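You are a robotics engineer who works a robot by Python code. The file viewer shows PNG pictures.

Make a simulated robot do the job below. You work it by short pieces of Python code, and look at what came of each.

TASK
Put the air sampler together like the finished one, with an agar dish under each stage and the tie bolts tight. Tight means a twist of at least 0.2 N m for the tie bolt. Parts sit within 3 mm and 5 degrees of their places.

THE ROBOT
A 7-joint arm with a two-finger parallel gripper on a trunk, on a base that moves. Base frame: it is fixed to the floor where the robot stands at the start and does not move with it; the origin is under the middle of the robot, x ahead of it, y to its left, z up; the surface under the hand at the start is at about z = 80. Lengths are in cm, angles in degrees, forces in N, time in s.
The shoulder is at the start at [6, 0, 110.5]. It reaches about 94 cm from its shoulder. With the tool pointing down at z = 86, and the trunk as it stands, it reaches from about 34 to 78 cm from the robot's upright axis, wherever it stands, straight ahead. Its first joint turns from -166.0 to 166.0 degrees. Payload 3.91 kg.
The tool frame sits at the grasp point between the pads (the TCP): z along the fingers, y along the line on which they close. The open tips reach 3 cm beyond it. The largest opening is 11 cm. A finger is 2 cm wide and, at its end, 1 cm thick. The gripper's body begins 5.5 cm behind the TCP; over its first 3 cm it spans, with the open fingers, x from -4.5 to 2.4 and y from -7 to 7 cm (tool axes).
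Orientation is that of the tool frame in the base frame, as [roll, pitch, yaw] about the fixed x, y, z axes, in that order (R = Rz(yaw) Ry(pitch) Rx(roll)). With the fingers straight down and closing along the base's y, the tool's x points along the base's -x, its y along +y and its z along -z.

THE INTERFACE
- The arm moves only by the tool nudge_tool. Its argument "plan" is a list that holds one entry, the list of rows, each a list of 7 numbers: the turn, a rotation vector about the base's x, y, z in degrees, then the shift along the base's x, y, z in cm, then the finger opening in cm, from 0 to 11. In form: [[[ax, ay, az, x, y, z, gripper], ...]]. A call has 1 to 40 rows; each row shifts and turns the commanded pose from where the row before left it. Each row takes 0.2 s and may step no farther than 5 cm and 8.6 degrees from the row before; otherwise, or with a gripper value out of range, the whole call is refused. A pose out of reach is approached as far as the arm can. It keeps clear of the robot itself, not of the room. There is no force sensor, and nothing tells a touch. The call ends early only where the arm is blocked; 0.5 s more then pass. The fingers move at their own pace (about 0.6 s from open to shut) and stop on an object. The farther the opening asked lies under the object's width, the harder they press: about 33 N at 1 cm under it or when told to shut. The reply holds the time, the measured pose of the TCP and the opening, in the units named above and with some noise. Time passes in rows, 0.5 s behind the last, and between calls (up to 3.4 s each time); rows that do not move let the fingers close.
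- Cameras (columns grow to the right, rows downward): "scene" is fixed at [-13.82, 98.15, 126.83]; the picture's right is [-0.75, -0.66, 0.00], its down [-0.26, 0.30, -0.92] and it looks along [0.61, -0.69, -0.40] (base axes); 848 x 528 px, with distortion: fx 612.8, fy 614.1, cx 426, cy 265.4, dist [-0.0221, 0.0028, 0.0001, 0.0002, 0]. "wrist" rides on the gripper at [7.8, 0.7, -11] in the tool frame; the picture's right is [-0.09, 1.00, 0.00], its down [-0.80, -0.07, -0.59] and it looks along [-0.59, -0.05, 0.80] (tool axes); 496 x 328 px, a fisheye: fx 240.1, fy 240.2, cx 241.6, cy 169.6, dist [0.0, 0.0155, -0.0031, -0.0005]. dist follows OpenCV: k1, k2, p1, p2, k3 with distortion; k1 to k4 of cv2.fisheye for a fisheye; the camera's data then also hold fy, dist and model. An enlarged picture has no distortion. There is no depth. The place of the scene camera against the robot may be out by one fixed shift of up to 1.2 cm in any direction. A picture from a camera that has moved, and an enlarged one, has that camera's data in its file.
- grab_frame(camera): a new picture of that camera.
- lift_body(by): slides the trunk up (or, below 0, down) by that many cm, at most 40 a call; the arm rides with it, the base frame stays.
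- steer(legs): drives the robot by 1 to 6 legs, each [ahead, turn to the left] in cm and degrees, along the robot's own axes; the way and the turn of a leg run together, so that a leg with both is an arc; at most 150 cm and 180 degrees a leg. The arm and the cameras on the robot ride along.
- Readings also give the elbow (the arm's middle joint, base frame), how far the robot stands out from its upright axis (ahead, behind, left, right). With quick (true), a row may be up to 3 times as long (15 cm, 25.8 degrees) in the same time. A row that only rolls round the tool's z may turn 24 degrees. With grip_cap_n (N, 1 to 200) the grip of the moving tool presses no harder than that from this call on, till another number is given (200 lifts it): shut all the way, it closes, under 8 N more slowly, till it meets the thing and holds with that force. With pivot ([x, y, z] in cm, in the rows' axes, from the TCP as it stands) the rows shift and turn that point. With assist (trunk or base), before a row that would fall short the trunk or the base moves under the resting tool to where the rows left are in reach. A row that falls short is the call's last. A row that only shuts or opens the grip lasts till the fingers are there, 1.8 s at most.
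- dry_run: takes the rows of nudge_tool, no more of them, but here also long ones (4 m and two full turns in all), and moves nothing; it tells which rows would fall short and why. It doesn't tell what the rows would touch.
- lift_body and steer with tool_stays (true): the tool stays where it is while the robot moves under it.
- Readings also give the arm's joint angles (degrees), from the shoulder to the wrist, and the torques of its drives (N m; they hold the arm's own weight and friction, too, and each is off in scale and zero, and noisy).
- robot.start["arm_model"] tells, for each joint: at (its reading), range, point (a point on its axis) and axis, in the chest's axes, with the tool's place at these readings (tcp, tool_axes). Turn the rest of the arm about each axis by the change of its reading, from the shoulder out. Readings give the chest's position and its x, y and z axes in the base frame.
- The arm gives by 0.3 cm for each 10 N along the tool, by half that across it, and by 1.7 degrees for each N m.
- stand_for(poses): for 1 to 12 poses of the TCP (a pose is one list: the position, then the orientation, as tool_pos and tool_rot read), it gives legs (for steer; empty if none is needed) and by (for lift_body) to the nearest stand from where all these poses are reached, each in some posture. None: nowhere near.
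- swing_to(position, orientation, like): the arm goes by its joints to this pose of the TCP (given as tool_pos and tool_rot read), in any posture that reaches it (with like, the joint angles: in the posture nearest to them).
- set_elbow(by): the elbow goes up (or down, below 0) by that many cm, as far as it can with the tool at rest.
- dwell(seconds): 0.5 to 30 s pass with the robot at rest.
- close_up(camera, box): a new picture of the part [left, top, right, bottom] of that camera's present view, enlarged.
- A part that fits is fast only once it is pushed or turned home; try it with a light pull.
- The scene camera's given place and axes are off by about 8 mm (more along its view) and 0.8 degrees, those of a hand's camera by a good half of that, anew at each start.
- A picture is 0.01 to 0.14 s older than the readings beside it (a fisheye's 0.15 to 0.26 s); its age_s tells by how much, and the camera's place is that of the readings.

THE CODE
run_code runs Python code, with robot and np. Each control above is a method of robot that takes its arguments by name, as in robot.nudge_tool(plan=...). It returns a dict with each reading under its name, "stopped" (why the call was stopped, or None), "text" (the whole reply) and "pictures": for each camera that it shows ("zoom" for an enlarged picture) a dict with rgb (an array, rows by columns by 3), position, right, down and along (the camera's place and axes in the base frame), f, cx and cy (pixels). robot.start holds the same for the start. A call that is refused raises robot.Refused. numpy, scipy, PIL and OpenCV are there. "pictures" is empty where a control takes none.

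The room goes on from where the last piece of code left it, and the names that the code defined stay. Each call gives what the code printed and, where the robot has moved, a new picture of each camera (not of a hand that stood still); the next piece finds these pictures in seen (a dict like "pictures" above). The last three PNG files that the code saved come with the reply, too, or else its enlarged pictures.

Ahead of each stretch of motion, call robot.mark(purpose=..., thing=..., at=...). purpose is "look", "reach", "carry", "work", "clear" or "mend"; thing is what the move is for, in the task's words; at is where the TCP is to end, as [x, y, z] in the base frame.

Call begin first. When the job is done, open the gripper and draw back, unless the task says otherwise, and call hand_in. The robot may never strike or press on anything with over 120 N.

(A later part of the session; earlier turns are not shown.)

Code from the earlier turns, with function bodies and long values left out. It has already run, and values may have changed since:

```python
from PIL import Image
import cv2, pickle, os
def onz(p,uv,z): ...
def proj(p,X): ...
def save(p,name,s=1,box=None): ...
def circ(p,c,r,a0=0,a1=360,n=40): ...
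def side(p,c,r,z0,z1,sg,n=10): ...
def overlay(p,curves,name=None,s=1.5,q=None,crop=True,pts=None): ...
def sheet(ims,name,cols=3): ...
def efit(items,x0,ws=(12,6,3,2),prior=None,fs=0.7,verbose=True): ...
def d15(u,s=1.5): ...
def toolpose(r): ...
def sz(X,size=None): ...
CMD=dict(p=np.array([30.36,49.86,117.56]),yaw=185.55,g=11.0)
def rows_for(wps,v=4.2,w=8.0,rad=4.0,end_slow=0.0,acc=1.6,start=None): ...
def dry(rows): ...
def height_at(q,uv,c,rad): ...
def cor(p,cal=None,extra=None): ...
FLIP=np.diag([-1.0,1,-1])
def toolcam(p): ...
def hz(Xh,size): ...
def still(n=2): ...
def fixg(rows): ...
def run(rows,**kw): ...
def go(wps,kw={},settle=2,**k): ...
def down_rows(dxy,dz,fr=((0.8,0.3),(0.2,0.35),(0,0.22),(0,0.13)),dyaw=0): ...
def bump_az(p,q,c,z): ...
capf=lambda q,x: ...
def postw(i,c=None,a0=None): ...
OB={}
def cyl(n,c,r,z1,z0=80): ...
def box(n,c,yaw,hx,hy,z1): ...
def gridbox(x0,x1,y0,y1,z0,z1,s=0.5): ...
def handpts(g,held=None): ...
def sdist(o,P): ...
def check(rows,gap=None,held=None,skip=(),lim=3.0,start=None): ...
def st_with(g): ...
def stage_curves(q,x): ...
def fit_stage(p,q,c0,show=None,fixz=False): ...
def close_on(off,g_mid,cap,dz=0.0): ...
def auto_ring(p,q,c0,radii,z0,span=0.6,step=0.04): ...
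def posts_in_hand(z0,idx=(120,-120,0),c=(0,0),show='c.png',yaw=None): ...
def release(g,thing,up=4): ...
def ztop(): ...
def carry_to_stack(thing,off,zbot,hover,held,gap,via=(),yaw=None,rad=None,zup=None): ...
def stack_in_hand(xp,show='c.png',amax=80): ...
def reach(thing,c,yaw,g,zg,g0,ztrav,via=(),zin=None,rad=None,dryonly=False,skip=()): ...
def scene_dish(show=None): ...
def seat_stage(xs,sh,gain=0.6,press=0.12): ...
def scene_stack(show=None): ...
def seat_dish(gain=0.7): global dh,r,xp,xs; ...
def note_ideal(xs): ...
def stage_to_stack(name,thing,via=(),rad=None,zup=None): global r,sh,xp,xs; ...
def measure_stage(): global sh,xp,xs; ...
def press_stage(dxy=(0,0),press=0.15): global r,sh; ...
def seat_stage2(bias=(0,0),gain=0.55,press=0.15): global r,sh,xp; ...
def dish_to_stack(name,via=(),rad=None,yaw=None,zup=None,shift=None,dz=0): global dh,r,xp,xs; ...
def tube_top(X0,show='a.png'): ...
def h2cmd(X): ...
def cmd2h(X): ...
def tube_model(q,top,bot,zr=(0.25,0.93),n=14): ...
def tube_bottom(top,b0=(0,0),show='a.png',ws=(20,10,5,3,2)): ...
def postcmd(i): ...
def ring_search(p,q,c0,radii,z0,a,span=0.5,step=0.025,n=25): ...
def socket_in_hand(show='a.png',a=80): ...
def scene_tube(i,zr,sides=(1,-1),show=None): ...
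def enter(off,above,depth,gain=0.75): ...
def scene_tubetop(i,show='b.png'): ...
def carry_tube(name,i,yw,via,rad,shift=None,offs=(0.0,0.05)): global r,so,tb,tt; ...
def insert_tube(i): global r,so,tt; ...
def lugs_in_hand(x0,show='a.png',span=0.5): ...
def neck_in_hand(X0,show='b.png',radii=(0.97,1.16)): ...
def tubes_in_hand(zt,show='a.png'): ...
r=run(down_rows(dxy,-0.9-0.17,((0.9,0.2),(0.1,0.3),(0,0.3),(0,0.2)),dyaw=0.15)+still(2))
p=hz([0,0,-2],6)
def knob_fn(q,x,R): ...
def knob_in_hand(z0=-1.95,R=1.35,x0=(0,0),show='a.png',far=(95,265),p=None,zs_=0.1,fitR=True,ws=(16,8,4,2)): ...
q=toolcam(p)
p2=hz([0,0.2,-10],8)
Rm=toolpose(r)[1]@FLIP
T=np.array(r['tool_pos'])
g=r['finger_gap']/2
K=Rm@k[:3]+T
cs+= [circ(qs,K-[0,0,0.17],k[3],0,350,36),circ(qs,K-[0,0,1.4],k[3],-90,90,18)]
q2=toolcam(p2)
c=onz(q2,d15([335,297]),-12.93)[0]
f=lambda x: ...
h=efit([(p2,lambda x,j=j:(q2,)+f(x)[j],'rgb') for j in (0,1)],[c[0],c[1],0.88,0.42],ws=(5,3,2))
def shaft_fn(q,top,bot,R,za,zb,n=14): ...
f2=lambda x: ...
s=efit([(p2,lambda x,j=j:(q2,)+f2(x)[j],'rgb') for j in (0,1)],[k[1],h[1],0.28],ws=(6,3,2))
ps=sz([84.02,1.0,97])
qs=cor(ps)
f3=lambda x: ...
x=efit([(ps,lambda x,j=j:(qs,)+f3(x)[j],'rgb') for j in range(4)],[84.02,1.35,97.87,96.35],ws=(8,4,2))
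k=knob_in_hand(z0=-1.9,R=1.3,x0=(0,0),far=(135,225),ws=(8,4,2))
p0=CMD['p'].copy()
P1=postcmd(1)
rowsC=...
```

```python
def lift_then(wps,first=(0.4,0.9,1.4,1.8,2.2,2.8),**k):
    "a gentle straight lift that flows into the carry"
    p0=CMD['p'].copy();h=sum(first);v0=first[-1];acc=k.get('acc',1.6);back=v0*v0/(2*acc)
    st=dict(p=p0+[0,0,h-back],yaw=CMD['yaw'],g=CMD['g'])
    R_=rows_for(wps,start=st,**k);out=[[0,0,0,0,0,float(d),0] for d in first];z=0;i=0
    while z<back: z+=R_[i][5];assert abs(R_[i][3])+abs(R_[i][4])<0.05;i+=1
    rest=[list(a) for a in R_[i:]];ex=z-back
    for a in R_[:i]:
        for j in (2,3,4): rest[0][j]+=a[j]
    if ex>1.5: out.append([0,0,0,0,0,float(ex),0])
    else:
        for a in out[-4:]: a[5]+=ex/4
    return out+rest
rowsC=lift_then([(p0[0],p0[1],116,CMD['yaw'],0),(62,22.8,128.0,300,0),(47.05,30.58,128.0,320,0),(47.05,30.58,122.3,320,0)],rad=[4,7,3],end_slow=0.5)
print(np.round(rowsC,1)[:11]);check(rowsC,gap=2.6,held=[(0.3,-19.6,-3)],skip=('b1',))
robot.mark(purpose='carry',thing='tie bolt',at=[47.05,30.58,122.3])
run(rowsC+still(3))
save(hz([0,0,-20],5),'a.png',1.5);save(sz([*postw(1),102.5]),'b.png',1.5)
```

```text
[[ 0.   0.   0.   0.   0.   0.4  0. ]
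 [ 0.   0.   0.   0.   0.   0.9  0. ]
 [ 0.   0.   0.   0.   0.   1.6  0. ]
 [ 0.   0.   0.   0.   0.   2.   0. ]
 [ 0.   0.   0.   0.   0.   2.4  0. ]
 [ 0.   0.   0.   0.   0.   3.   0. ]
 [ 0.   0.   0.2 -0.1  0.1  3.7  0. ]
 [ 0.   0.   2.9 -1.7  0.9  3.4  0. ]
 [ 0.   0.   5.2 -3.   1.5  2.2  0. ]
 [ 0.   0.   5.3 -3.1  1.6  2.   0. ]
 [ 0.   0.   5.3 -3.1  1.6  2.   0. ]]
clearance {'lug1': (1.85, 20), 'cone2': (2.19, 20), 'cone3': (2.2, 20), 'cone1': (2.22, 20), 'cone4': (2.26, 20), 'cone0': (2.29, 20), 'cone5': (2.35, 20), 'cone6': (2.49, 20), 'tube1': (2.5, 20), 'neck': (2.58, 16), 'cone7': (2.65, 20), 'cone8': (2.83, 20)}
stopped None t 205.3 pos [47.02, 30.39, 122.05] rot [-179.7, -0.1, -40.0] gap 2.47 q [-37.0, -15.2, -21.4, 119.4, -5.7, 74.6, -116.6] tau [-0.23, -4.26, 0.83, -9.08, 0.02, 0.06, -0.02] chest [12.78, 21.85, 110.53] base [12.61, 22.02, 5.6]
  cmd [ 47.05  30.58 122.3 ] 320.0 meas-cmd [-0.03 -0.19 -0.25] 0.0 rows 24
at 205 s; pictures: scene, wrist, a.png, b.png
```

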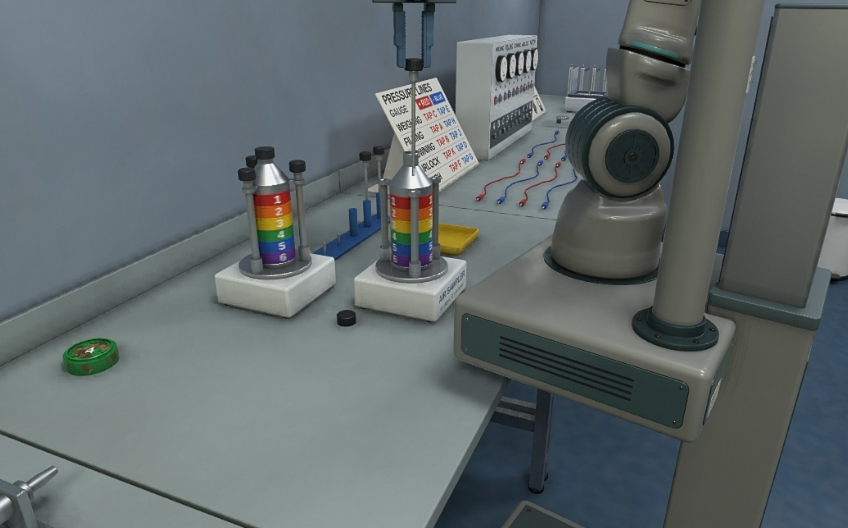

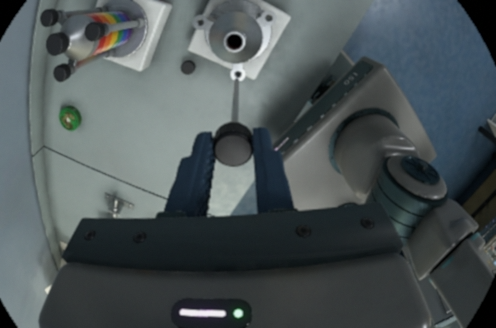

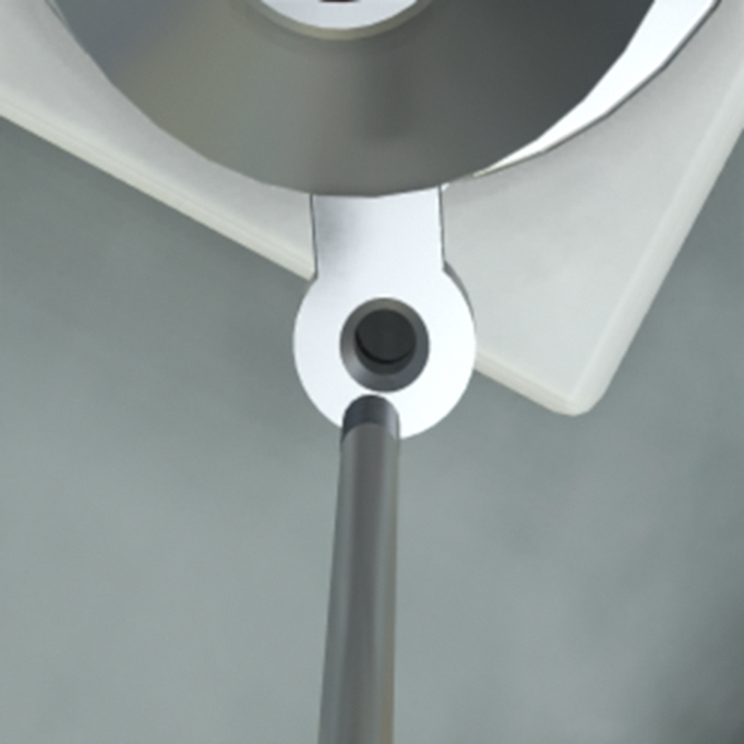

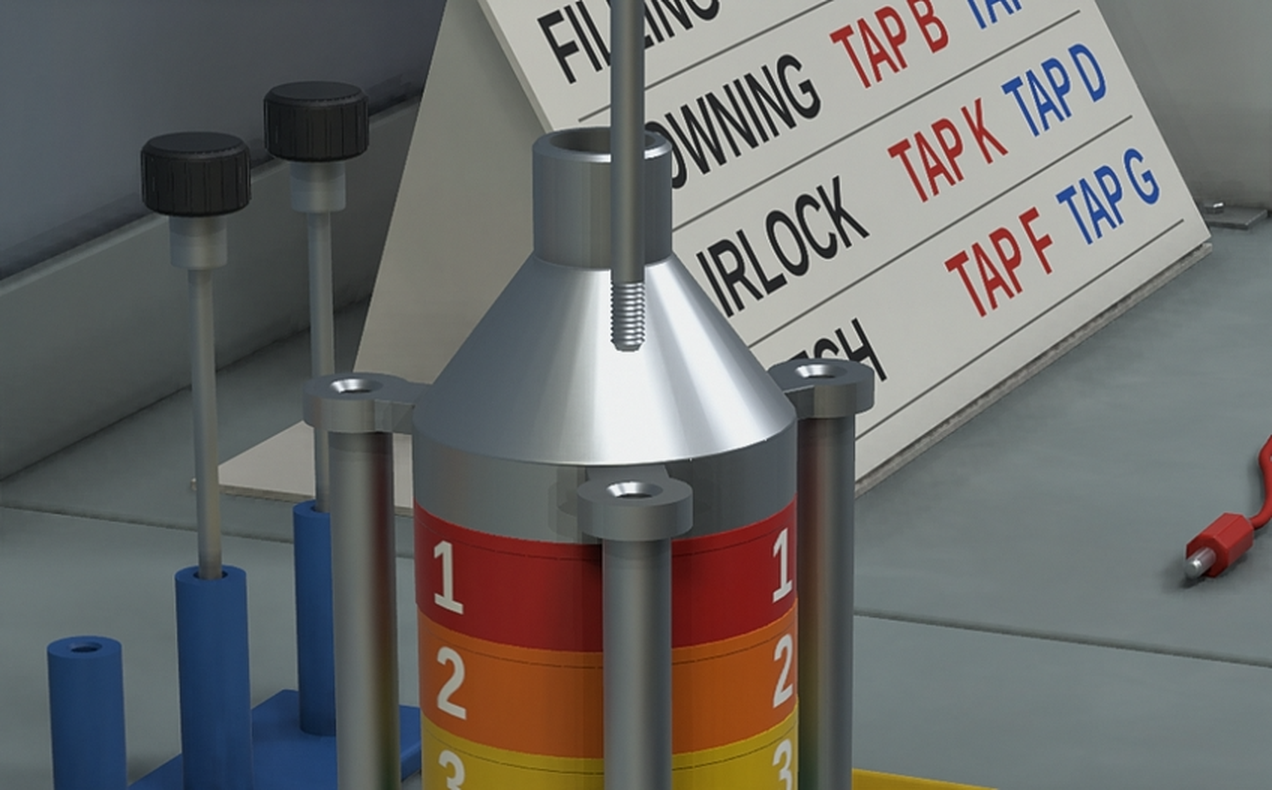

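```python
def lug_in_hand(X0,p=None,arm=None,span=0.6):
    "lug's top face in hand axes; only the side nearer to the camera is used for the rim when the tip hides the rest"
    p=p or hz(X0,4);q=toolcam(p)
    c=ring_search(p,q,X0,[0.495],X0[2],150,span=span,step=0.03)
    f=lambda x:[circ(q,[x[0],x[1],X0[2]],x[2],-140,140,36)]
    x=efit([(p,lambda x:(q,)+f(x)[0],'gray')],[*c,0.495],ws=(5,3,2),prior=lambda x:[(x[2]-0.495)/0.01])
    return x,f(x),p
def tip_in_hand(p,zt,x0=(0,0)):
    q=toolcam(p)
    f=lambda x:shaft_fn(q,np.array([0,0,-2.0]),np.array([x[0],x[1],zt]),0.295,zt+0.2,zt+4)+[circ(q,[x[0],x[1],zt+0.1],0.295,-60,60,14)]
    c=ring_search(p,q,[x0[0],x0[1],zt+0.1],[0.295],zt+0.1,85,span=0.5,step=0.02)
    x=efit([(p,lambda x,j=j:(q,)+f(x)[j],'rgb') for j in range(3)],c,ws=(5,3,2))
    return x,f(x)
ps=sz([*postw(1),102.5]);qs=cor(ps)
zl=height_at(qs,d15([633,490]),np.array(postw(1)),1e-6);zt=height_at(qs,d15([628,351]),np.array(postw(1)),0.2)
print(zl,zt,zt-zl)
ps2=sz([*postw(1),120]);save(ps2,'b.png',1.5)
ZL=100.83-r['tool_pos'][2];ZT=ZL+zt-zl;print(ZL,ZT)
L,cl,p=lug_in_hand([0,0,ZL]);T_,ct=tip_in_hand(p,ZT);print(L,T_,L[:2]-T_)
overlay(p,cl+ct,'a.png',q=toolcam(p),s=2)
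k=knob_in_hand(z0=-1.9,R=1.3,far=(135,225),ws=(8,4,2),show=None)
```

```text
100.8283511114171 103.31281153526925 2.4844604238521413
-21.22 -18.735539576147858
fit [(0.04, 36, 36)]
fit [(0.49, 14, 14), (0.51, 14, 14), (0.07, 14, 14)]
[-0.069  0.107  0.491] [ 0.055 -0.014] [-0.124  0.121]
fit [(0.16, 36, 36), (0.42, 23, 26)]
knob [-0.029  0.016 -1.897  1.314]
at 205 s; pictures: b.png, a.png
```

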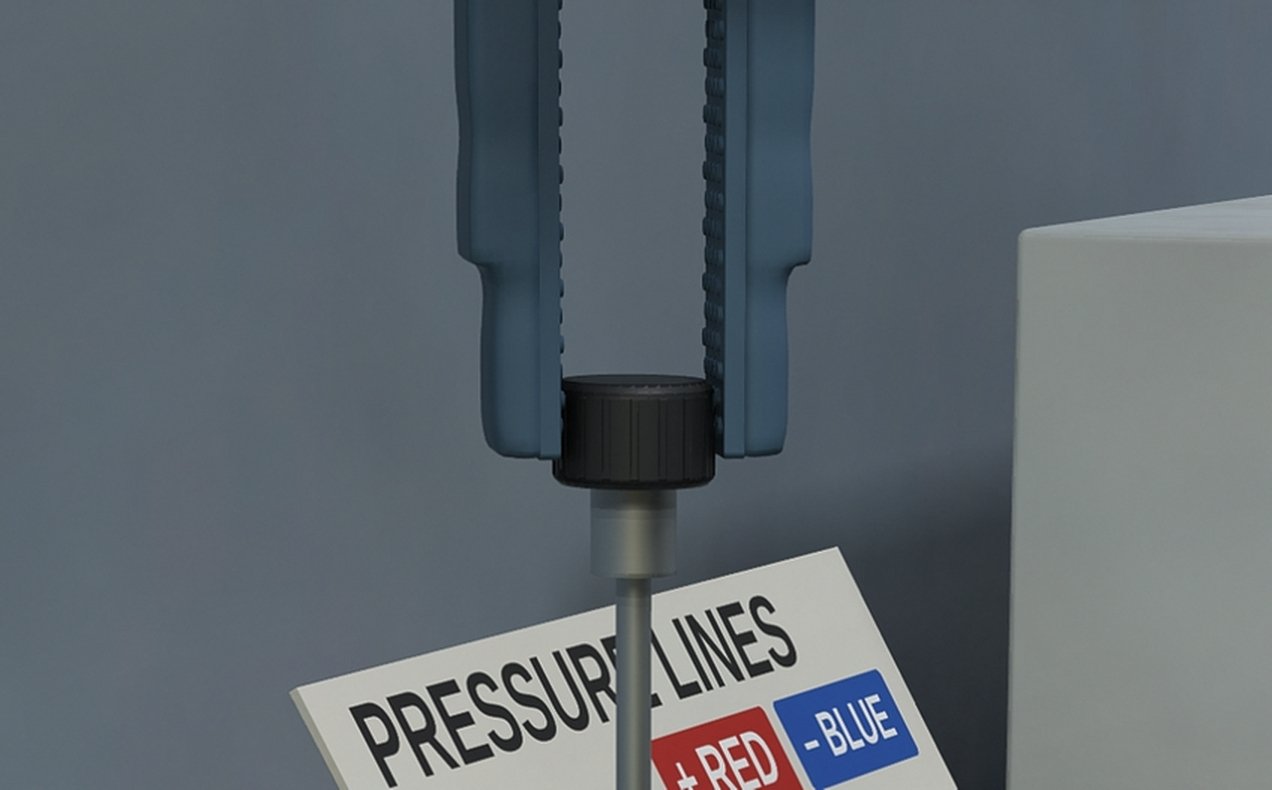

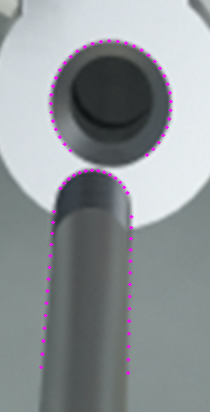

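```python
robot.mark(purpose='carry',thing='tie bolt',at=[47.05,30.4,118.7])
enter(L[:2]-T_,2.48,1.1,gain=0.75)
ZL=100.83-r['tool_pos'][2]
p=hz([0,0,ZL],4);save(p,'a.png');save(sz([*postw(1),102.5]),'b.png',1.5)
k=knob_in_hand(z0=-1.9,R=1.3,far=(135,225),ws=(8,4,2),show=None)
```

```text
stopped None t 207.4 pos [46.99, 30.31, 118.5] rot [-179.7, -0.1, -40.0] gap 2.47 q [-36.7, -13.9, -22.2, 124.2, -5.6, 68.5, -117.3] tau [0.17, -3.88, 0.6, -8.87, 0.1, -0.01, -0.09] chest [12.77, 21.85, 110.53] base [12.61, 22.02, 5.6]
  cmd [ 47.063  30.451 118.72 ] 320.0 meas-cmd [-0.073 -0.141 -0.22 ] 0.0 rows 10
fit [(0.16, 36, 36), (0.4, 23, 26)]
knob [-0.029  0.016 -1.897  1.314]
at 207 s; pictures: scene, wrist, a.png, b.png
```

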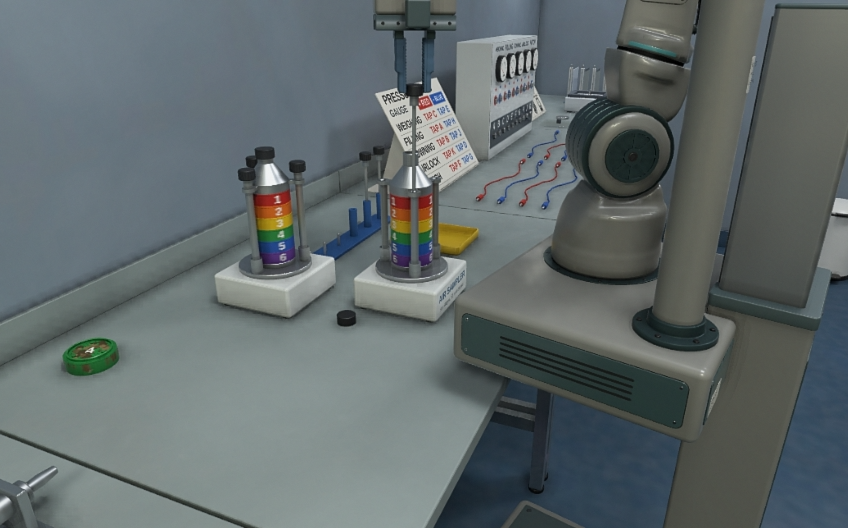

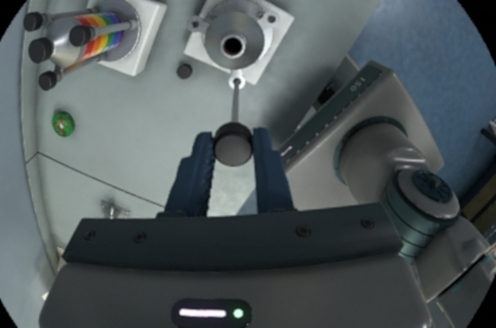

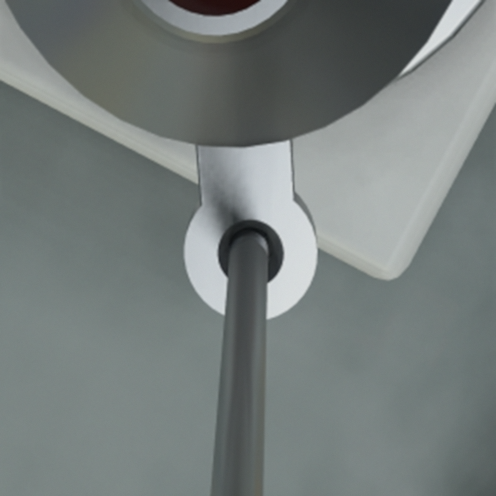

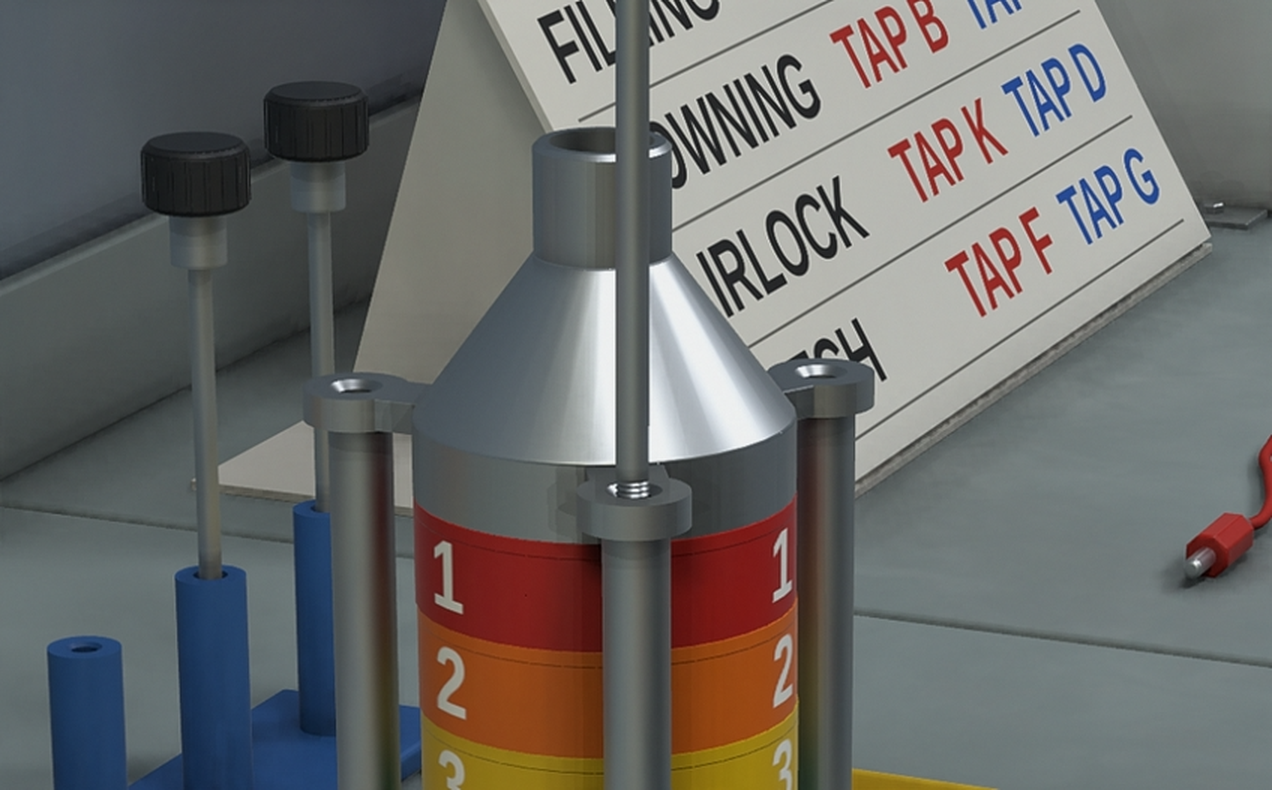

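```python
L,cl,p=lug_in_hand([0,0,ZL]);Rm=toolpose(r)[1]@FLIP
dl=(Rm@np.array([L[0],L[1],ZL]))[:2];print('lug in hand',L,'world shift',dl,CMD['p'][:2]+dl)
tg=CMD['p'][:2]+dl*0.7
rows=rows_for([(tg[0],tg[1],106.35,350,0)],v=1.8,acc=0.5,end_slow=1.0);print(np.round(rows,2)[:,5])
robot.mark(purpose='carry',thing='tie bolt',at=[tg[0],tg[1],106.35])
run(rows+still(2))
ZL=100.83-r['tool_pos'][2]
save(hz([0,0,-3],7),'a.png');save(sz([*postw(1),102.5]),'b.png',1.5)
k=knob_in_hand(z0=-1.9,R=1.3,far=(135,225),ws=(8,4,2),show=None)
```

```text
fit [(0.09, 36, 36)]
lug in hand [-0.021  0.026  0.489] world shift [0.082 0.018] [47.145 30.468]
[-0.27 -0.76 -1.25 -1.69 -1.78 -1.78 -1.78 -1.46 -0.76 -0.59 -0.27]
stopped None t 210.1 pos [47.06, 30.46, 106.13] rot [180.0, -0.1, -9.7] gap 2.47 q [-39.5, -3.2, -28.8, 137.7, -2.2, 45.0, -152.4] tau [0.41, -7.1, -0.42, -7.36, -0.24, -0.3, -0.03] chest [12.76, 21.86, 110.53] base [12.61, 22.02, 5.6]
  cmd [ 47.121  30.463 106.35 ] 350.0 meas-cmd [-0.061 -0.003 -0.22 ] 0.3 rows 13
fit [(0.72, 25, 36), (0.26, 22, 26)]
knob [-0.023  0.019 -1.903  1.27 ]
at 210 s; pictures: scene, wrist, a.png, b.png
```

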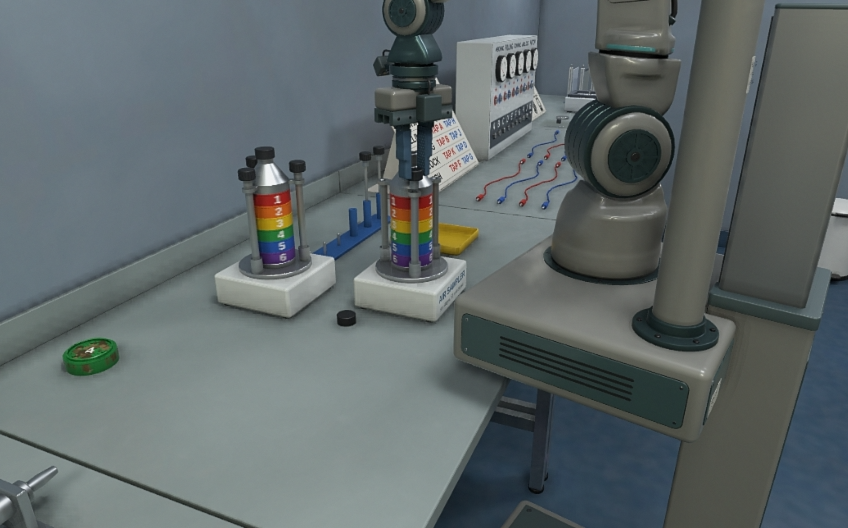

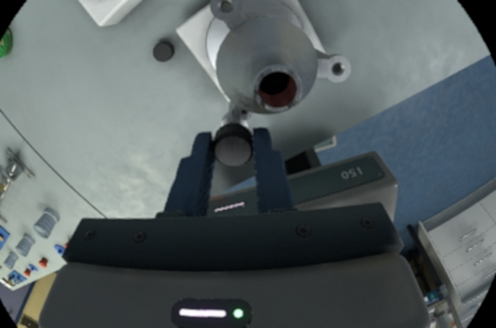

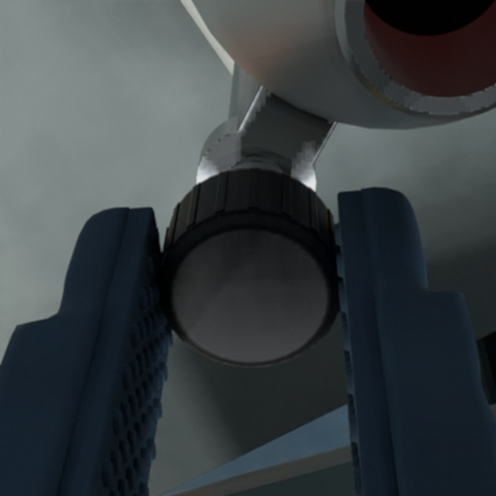

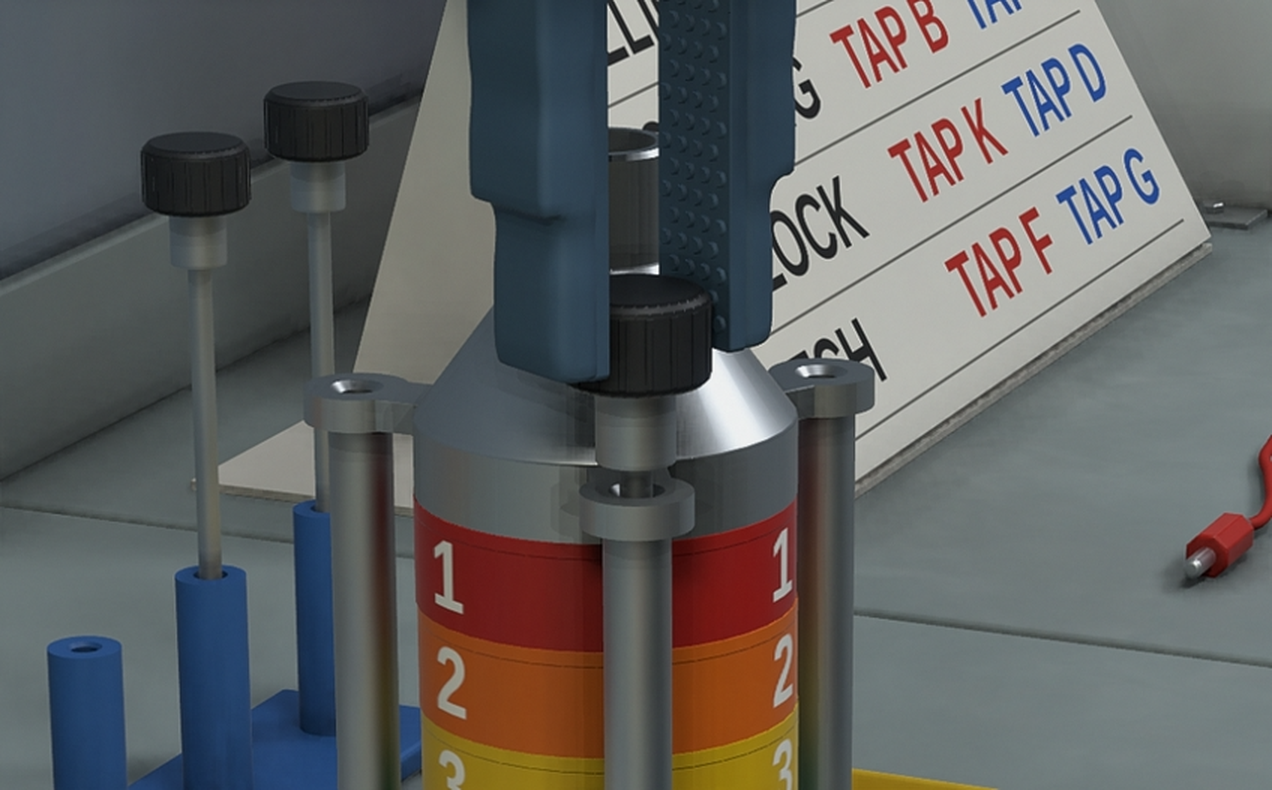

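```python
def bolt_gap(i,show='b.png',zc=101.35,ws=(8,4,2)):
    "scene camera: height of the collar's lower edge over the lug's top"
    c=np.array(postw(i));ps=sz([*c,102.3]);qs=cor(ps);u=qs['right'][:2]/np.linalg.norm(qs['right'][:2])
    def f(x):
        a=c+u*x[0];b=c+u*x[2]
        return [circ(qs,[*a,x[1]],0.99,-75,75,20),side(qs,a,0.99,x[1]-0.5,x[1]-0.1,1,5),side(qs,a,0.99,x[1]-0.5,x[1]-0.1,-1,5),circ(qs,[*a,x[1]-0.6],0.99,-75,75,20),
                circ(qs,[*b,x[3]],0.69,-70,70,16),side(qs,b,0.7,x[3]+0.2,x[3]+0.9,1,6),side(qs,b,0.7,x[3]+0.2,x[3]+0.9,-1,6),circ(qs,[*b,x[4]],1.22,-50,50,16)]
    x=efit([(ps,lambda x,j=j:(qs,)+f(x)[j],'rgb') for j in range(8)],[0,100.83,0,zc,zc+1.45],ws=ws,verbose=False)
    print('lug side %.3f top %.3f | bolt side %.3f collar %.3f knob bottom %.3f | gap %.3f'%(*x,x[3]-x[1]))
    im=overlay(ps,f(x),s=2.5)
    if show: Image.fromarray(im).save(show)
    bolt_gap.im=im;bolt_gap.ps=ps
    return x
g0=bolt_gap(1,'a.png')
def roll_rows(a,g=None,vmax=23.5):
    "pure roll by a degrees with a soft start and end"
    n=int(np.ceil((abs(a)+vmax)/vmax));w=np.ones(n);w[0]=w[-1]=0.5
    return [[0,0,float(a*k/w.sum()),0,0,0,g] for k in w]
robot.mark(purpose='work',thing='tie bolt',at=[CMD['p'][0],CMD['p'][1],106.2])
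run([[0,0,-4,0,0,-0.15,0]]+roll_rows(-290,0)+still(1))
g1=bolt_gap(1,'b.png');save(hz([0,0,-3],7),'c.png')
```

```text
lug side -0.009 top 100.818 | bolt side -0.022 collar 101.364 knob bottom 102.796 | gap 0.546
stopped None t 213.5 pos [46.97, 30.32, 105.94] rot [-179.8, -0.3, 55.9] gap 2.47 q [-21.4, -2.7, -11.5, 138.0, -0.2, 44.5, 139.7] tau [1.51, -9.16, -0.78, -8.36, -0.6, 0.17, 0.02] chest [12.8, 21.9, 110.53] base [12.61, 22.02, 5.6]
  cmd [ 47.121  30.463 106.2  ] 56.0 meas-cmd [-0.151 -0.143 -0.26 ] -0.1 rows 16
lug side -0.012 top 100.817 | bolt side -0.018 collar 101.113 knob bottom 102.727 | gap 0.296
at 214 s; pictures: scene, wrist, a.png, b.png, c.png
```

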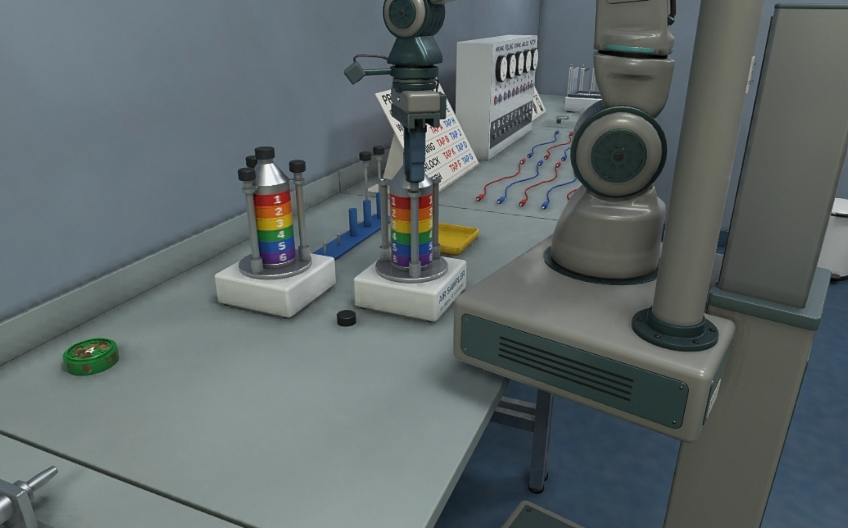

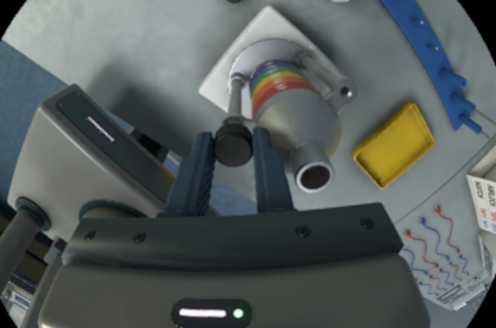

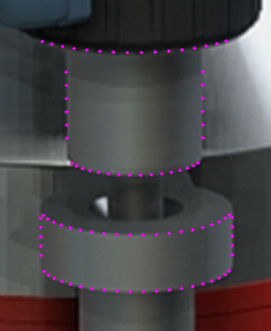

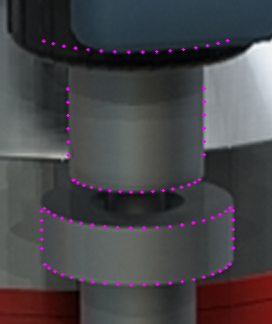

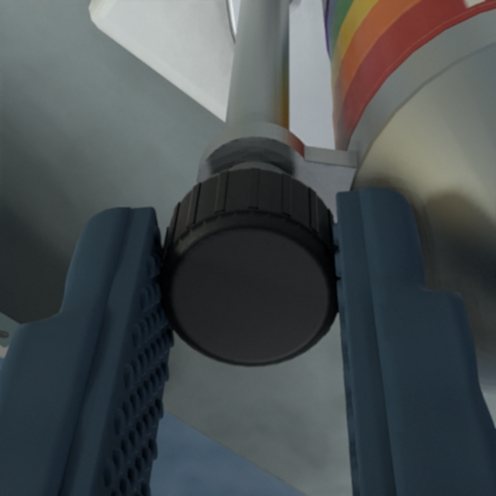

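```python
run([[0,0,0,0,0,0,3.35],[0,0,6,0,0,0.2,3.35]]+roll_rows(282,3.35)+still(2),grip_cap_n=25)
g2=bolt_gap(1,'b.png',zc=101.1)
zk=g2[3]+3.0-r['tool_pos'][2];print(zk)
k=knob_in_hand(z0=zk,R=1.3,far=(110,250),ws=(10,6,4,2))
```

```text
stopped None t 217.3 pos [47.08, 30.31, 106.27] rot [180.0, 0.1, -15.5] gap 3.37 q [-40.0, -3.2, -29.2, 137.5, -2.2, 45.3, -146.4] tau [0.1, -6.11, 0.36, -7.24, 0.04, -0.07, -0.01] chest [12.78, 21.85, 110.54] base [12.61, 22.02, 5.6]
  cmd [ 47.121  30.463 106.4  ] 344.0 meas-cmd [-0.041 -0.153 -0.13 ] 0.5 rows 17
lug side -0.011 top 100.816 | bolt side -0.017 collar 101.112 knob bottom 102.536 | gap 0.295
-2.158247026842517
fit [(1.23, 17, 36), (0.57, 19, 26)]
knob [ 0.042 -0.017 -2.162  1.262]
at 217 s; pictures: scene, wrist, b.png, a.png
```

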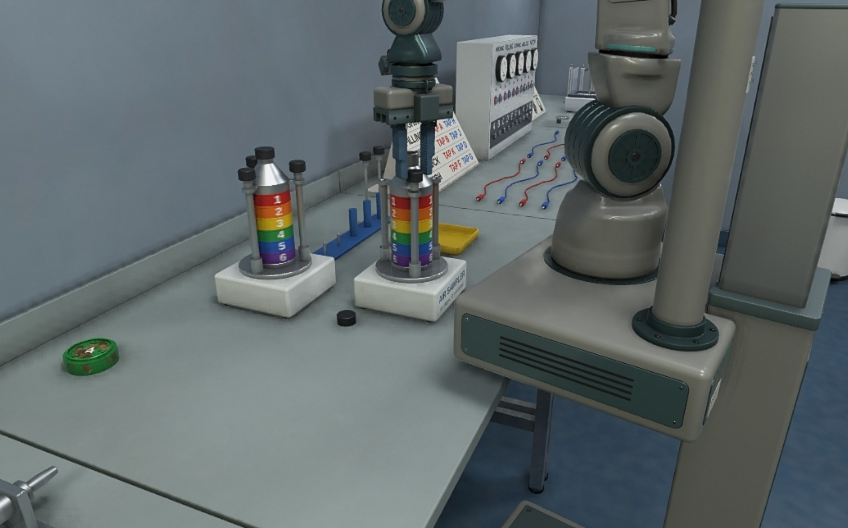

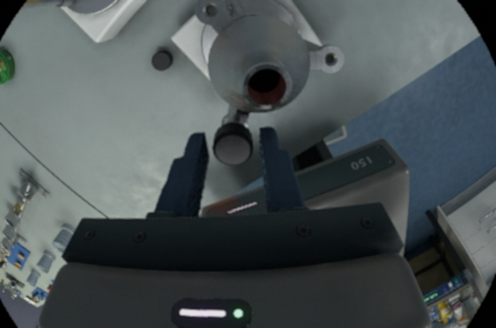

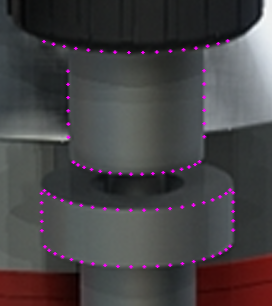

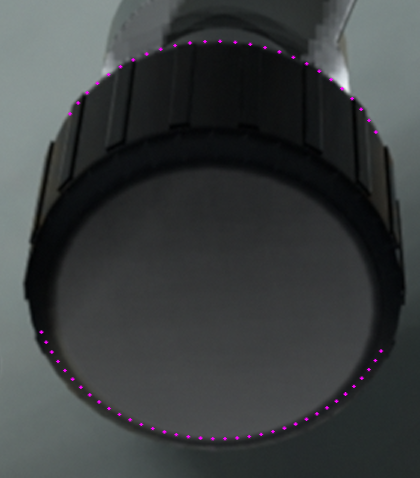

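```python
run([[0,0,0,0,0,0,0],[0,0,-5,0,0,-0.12,0]]+roll_rows(-175,0)+still(1),grip_cap_n=25)
g3=bolt_gap(1,'b.png',zc=101.0);save(hz([0,0,-3],7),'c.png')
```

```text
stopped None t 220.5 pos [46.96, 30.39, 106.16] rot [-180.0, -0.4, 163.9] gap 2.49 q [-28.3, -2.7, -17.9, 137.5, -0.9, 45.6, 32.9] tau [1.95, -7.43, -1.05, -8.98, -0.75, -0.97, -0.05] chest [12.54, 21.95, 110.58] base [12.61, 22.02, 5.6]
  cmd [ 47.121  30.463 106.28 ] 164.0 meas-cmd [-0.161 -0.073 -0.12 ] -0.1 rows 12
lug side -0.012 top 100.817 | bolt side -0.015 collar 101.061 knob bottom 102.487 | gap 0.244
at 220 s; pictures: scene, wrist, b.png, c.png
```

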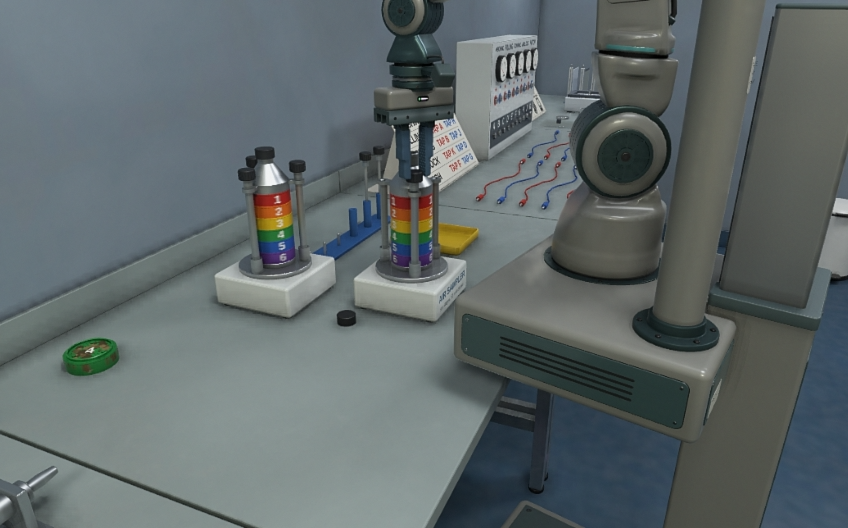

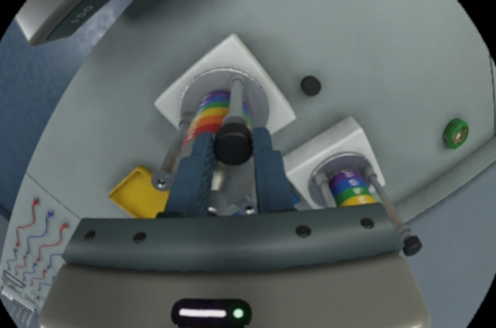

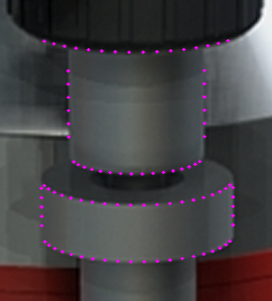

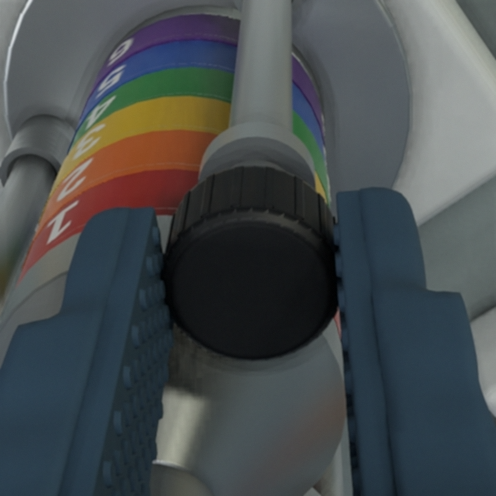

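```python
def gap_at(c,zc=100.9,zl=100.83,ws=(8,4,2),s0=0,quiet=False):
    c=np.array(c[:2]);ps=sz([*c,102.3]);qs=cor(ps);u=qs['right'][:2]/np.linalg.norm(qs['right'][:2])
    def f(x):
        a=c+u*x[0];b=c+u*x[2]
        return [circ(qs,[*a,x[1]],0.99,-60,60,20),circ(qs,[*a,x[1]-0.6],0.99,-60,60,20),side(qs,b,0.7,x[3]-1.1,x[3]-0.5,1,6),side(qs,b,0.7,x[3]-1.1,x[3]-0.5,-1,6),circ(qs,[*b,x[3]],1.22,-50,50,16)]
    x=efit([(ps,lambda x,j=j:(qs,)+f(x)[j],'rgb') for j in range(5)],[s0,zl,s0,zc+1.425],ws=ws,verbose=False,prior=lambda x:[(x[0]-x[2])/0.003])
    if not quiet: print('lug side %.3f top %.3f | knob bottom %.3f | gap %.3f'%(x[0],x[1],x[3],x[3]-x[1]-1.425))
    gap_at.im=overlay(ps,f(x),s=2.5);gap_at.ps=ps
    return x
ims=[]
for n in ('finb0','finb1'):
    gap_at(OB[n][1]);ims.append(gap_at.im)
gap_at(postw(1),101.06);ims.append(gap_at.im)
sheet(ims,'a.png')
def crop(ps,X,w=110,s=4):
    u=proj(cor(ps),X)[0].astype(int);return cv2.resize(ps['rgb'][max(u[1]-w,0):u[1]+w,max(u[0]-w,0):u[0]+w],None,fx=s,fy=s,interpolation=cv2.INTER_CUBIC)
sheet([crop(sz([*OB[n][1],101.5]),[*OB[n][1],101.5],80,3) for n in ('finb0','finb1','post1')],'b.png')
```

```text
lug side 0.012 top 100.856 | knob bottom 102.291 | gap 0.010
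lug side 0.014 top 100.867 | knob bottom 102.300 | gap 0.008
lug side -0.009 top 100.817 | knob bottom 102.487 | gap 0.246
at 220 s; pictures: a.png, b.png
```

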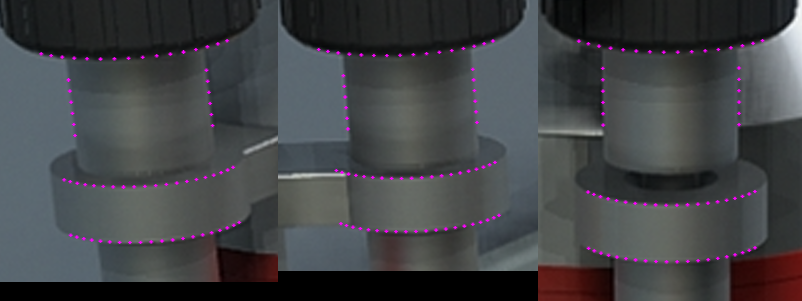

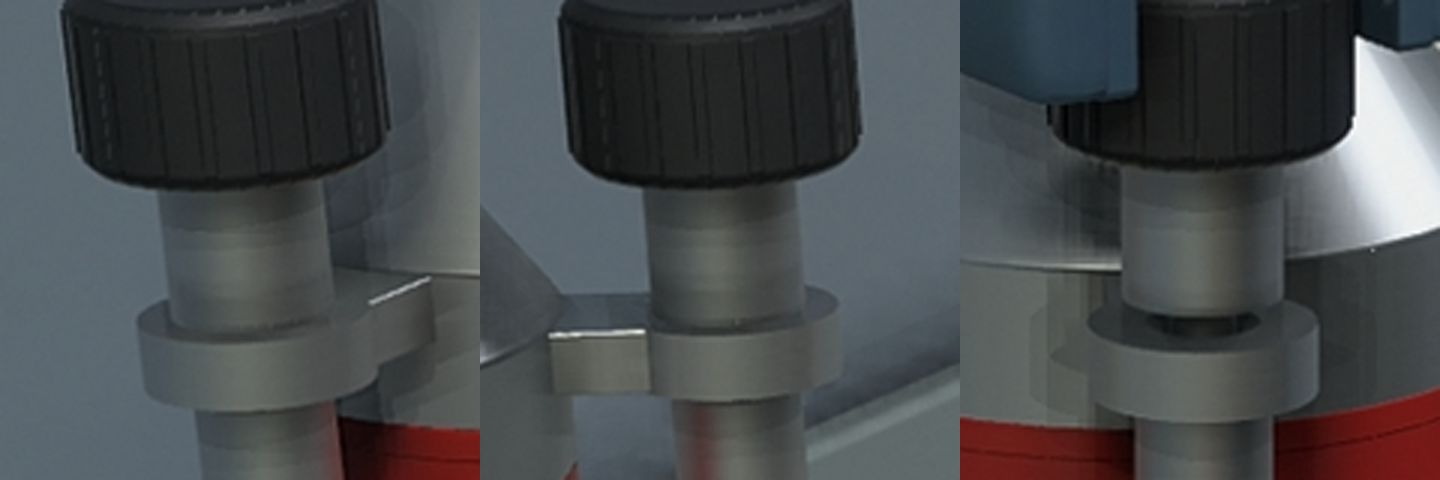

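```python
def back_rows(a,dz=0.0,dxy=(0,0),g=3.35,up=0.15):
    "open, wind back by a degrees a hair higher, come down and close"
    return [[0,0,0,0,0,0,g],[0,0,7,float(dxy[0]),float(dxy[1]),up,g]]+[[0,0,float((a-14)/n_),0,0,0,g] for n_ in [int(np.ceil((a-14)/23.8))] for _ in range(n_)]+[[0,0,7,0,0,float(dz-up),g],[0,0,0,0,0,0,g],[0,0,0,0,0,0,0]]
rows=roll_rows(-114,0)+still(1)+back_rows(300,dz=-0.04,dxy=(-0.05,0.04))+roll_rows(-300,0)+still(1)
print(len(rows))
run(rows[:-16],grip_cap_n=25);run(rows[-16:])
g4=bolt_gap(1,'b.png',zc=100.95);save(hz([0,0,-3],7),'c.png')
```

```text
40
stopped None t 225.7 pos [47.15, 30.25, 106.24] rot [-179.6, 0.0, -9.8] gap 3.38 q [-40.0, -3.2, -29.6, 137.7, -1.6, 44.9, -153.0] tau [0.61, -6.71, 0.3, -6.64, 0.03, 0.0, -0.03] chest [12.66, 21.94, 110.46] base [12.61, 22.02, 5.6]
  cmd [ 47.071  30.503 106.24 ] 350.0 meas-cmd [ 0.079 -0.253  0.   ] 0.2 rows 24
stopped None t 229.3 pos [46.95, 30.39, 106.07] rot [-179.7, -0.2, 49.8] gap 2.45 q [-21.2, -2.7, -11.3, 137.7, 0.0, 45.0, 145.7] tau [1.55, -8.64, -0.93, -7.66, -0.39, 0.18, -0.01] chest [12.68, 21.99, 110.46] base [12.61, 22.02, 5.6]
  cmd [ 47.071  30.503 106.24 ] 50.0 meas-cmd [-0.121 -0.113 -0.17 ] -0.2 rows 16
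lug side -0.012 top 100.814 | bolt side -0.018 collar 100.947 knob bottom 102.376 | gap 0.134
at 229 s; pictures: scene, wrist, b.png, c.png
```

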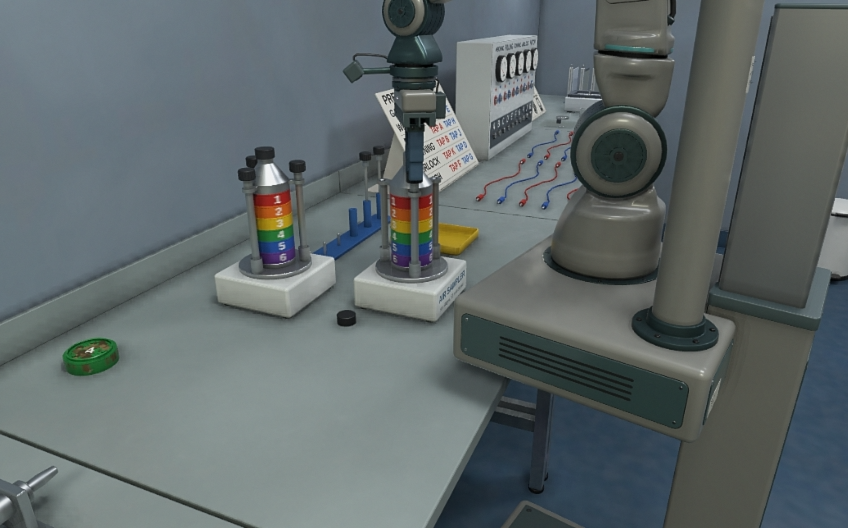

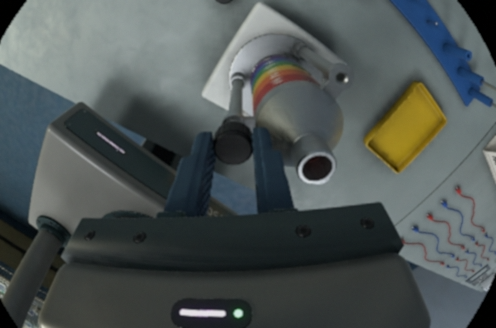

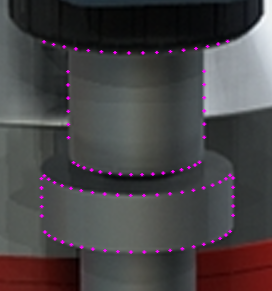

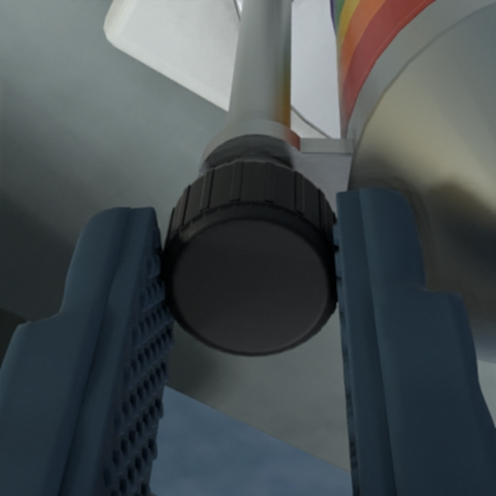

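```python
rows=back_rows(300,dz=-0.06)+roll_rows(-300,0)+still(1)
run(rows,grip_cap_n=25)
g5=gap_at(postw(1),100.87);Image.fromarray(gap_at.im).save('b.png');save(hz([0,0,-3],7),'c.png')
```

```text
stopped None t 236.8 pos [46.97, 30.47, 105.94] rot [-179.9, -0.3, 49.7] gap 2.47 q [-13.8, -2.6, -3.8, 138.0, 0.0, 44.4, 145.8] tau [1.16, -8.49, -0.55, -7.46, -0.45, 0.18, 0.0] chest [12.76, 21.97, 110.52] base [12.62, 22.02, 5.6]
  cmd [ 47.071  30.503 106.18 ] 50.0 meas-cmd [-0.101 -0.033 -0.24 ] -0.3 rows 33
lug side -0.017 top 100.817 | knob bottom 102.292 | gap 0.050
at 237 s; pictures: scene, wrist, b.png, c.png
```

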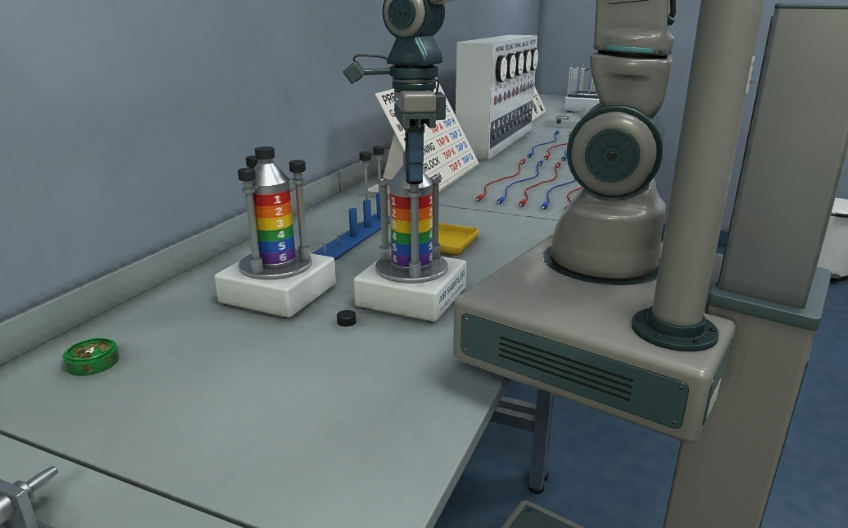

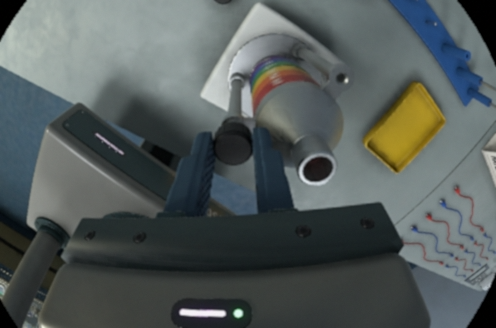

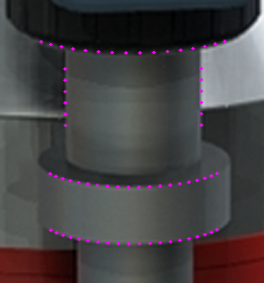

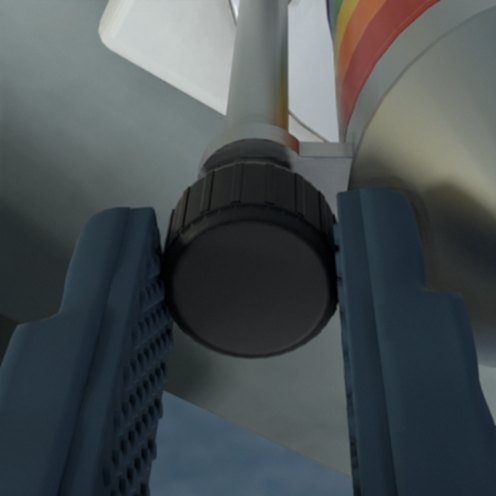

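```python
rows=back_rows(260,dz=-0.04)+roll_rows(-130,0)+still(1)
run(rows,grip_cap_n=25)
g6=gap_at(postw(1),100.83);Image.fromarray(gap_at.im).save('b.png');K0=hz([0,0,-2.7],4.5);save(K0,'c.png')
```

```text
stopped None t 242.7 pos [47.04, 30.26, 106.01] rot [-179.8, -0.3, -179.9] gap 2.45 q [-15.3, -2.5, -5.1, 137.6, -0.4, 45.2, 16.0] tau [1.11, -7.03, -0.65, -7.81, -0.15, -0.15, -0.02] chest [12.72, 21.94, 110.52] base [12.61, 22.02, 5.6]
  cmd [ 47.071  30.503 106.14 ] 180.0 meas-cmd [-0.031 -0.243 -0.13 ] 0.1 rows 24
lug side -0.013 top 100.816 | knob bottom 102.257 | gap 0.016
at 243 s; pictures: scene, wrist, b.png, c.png
```

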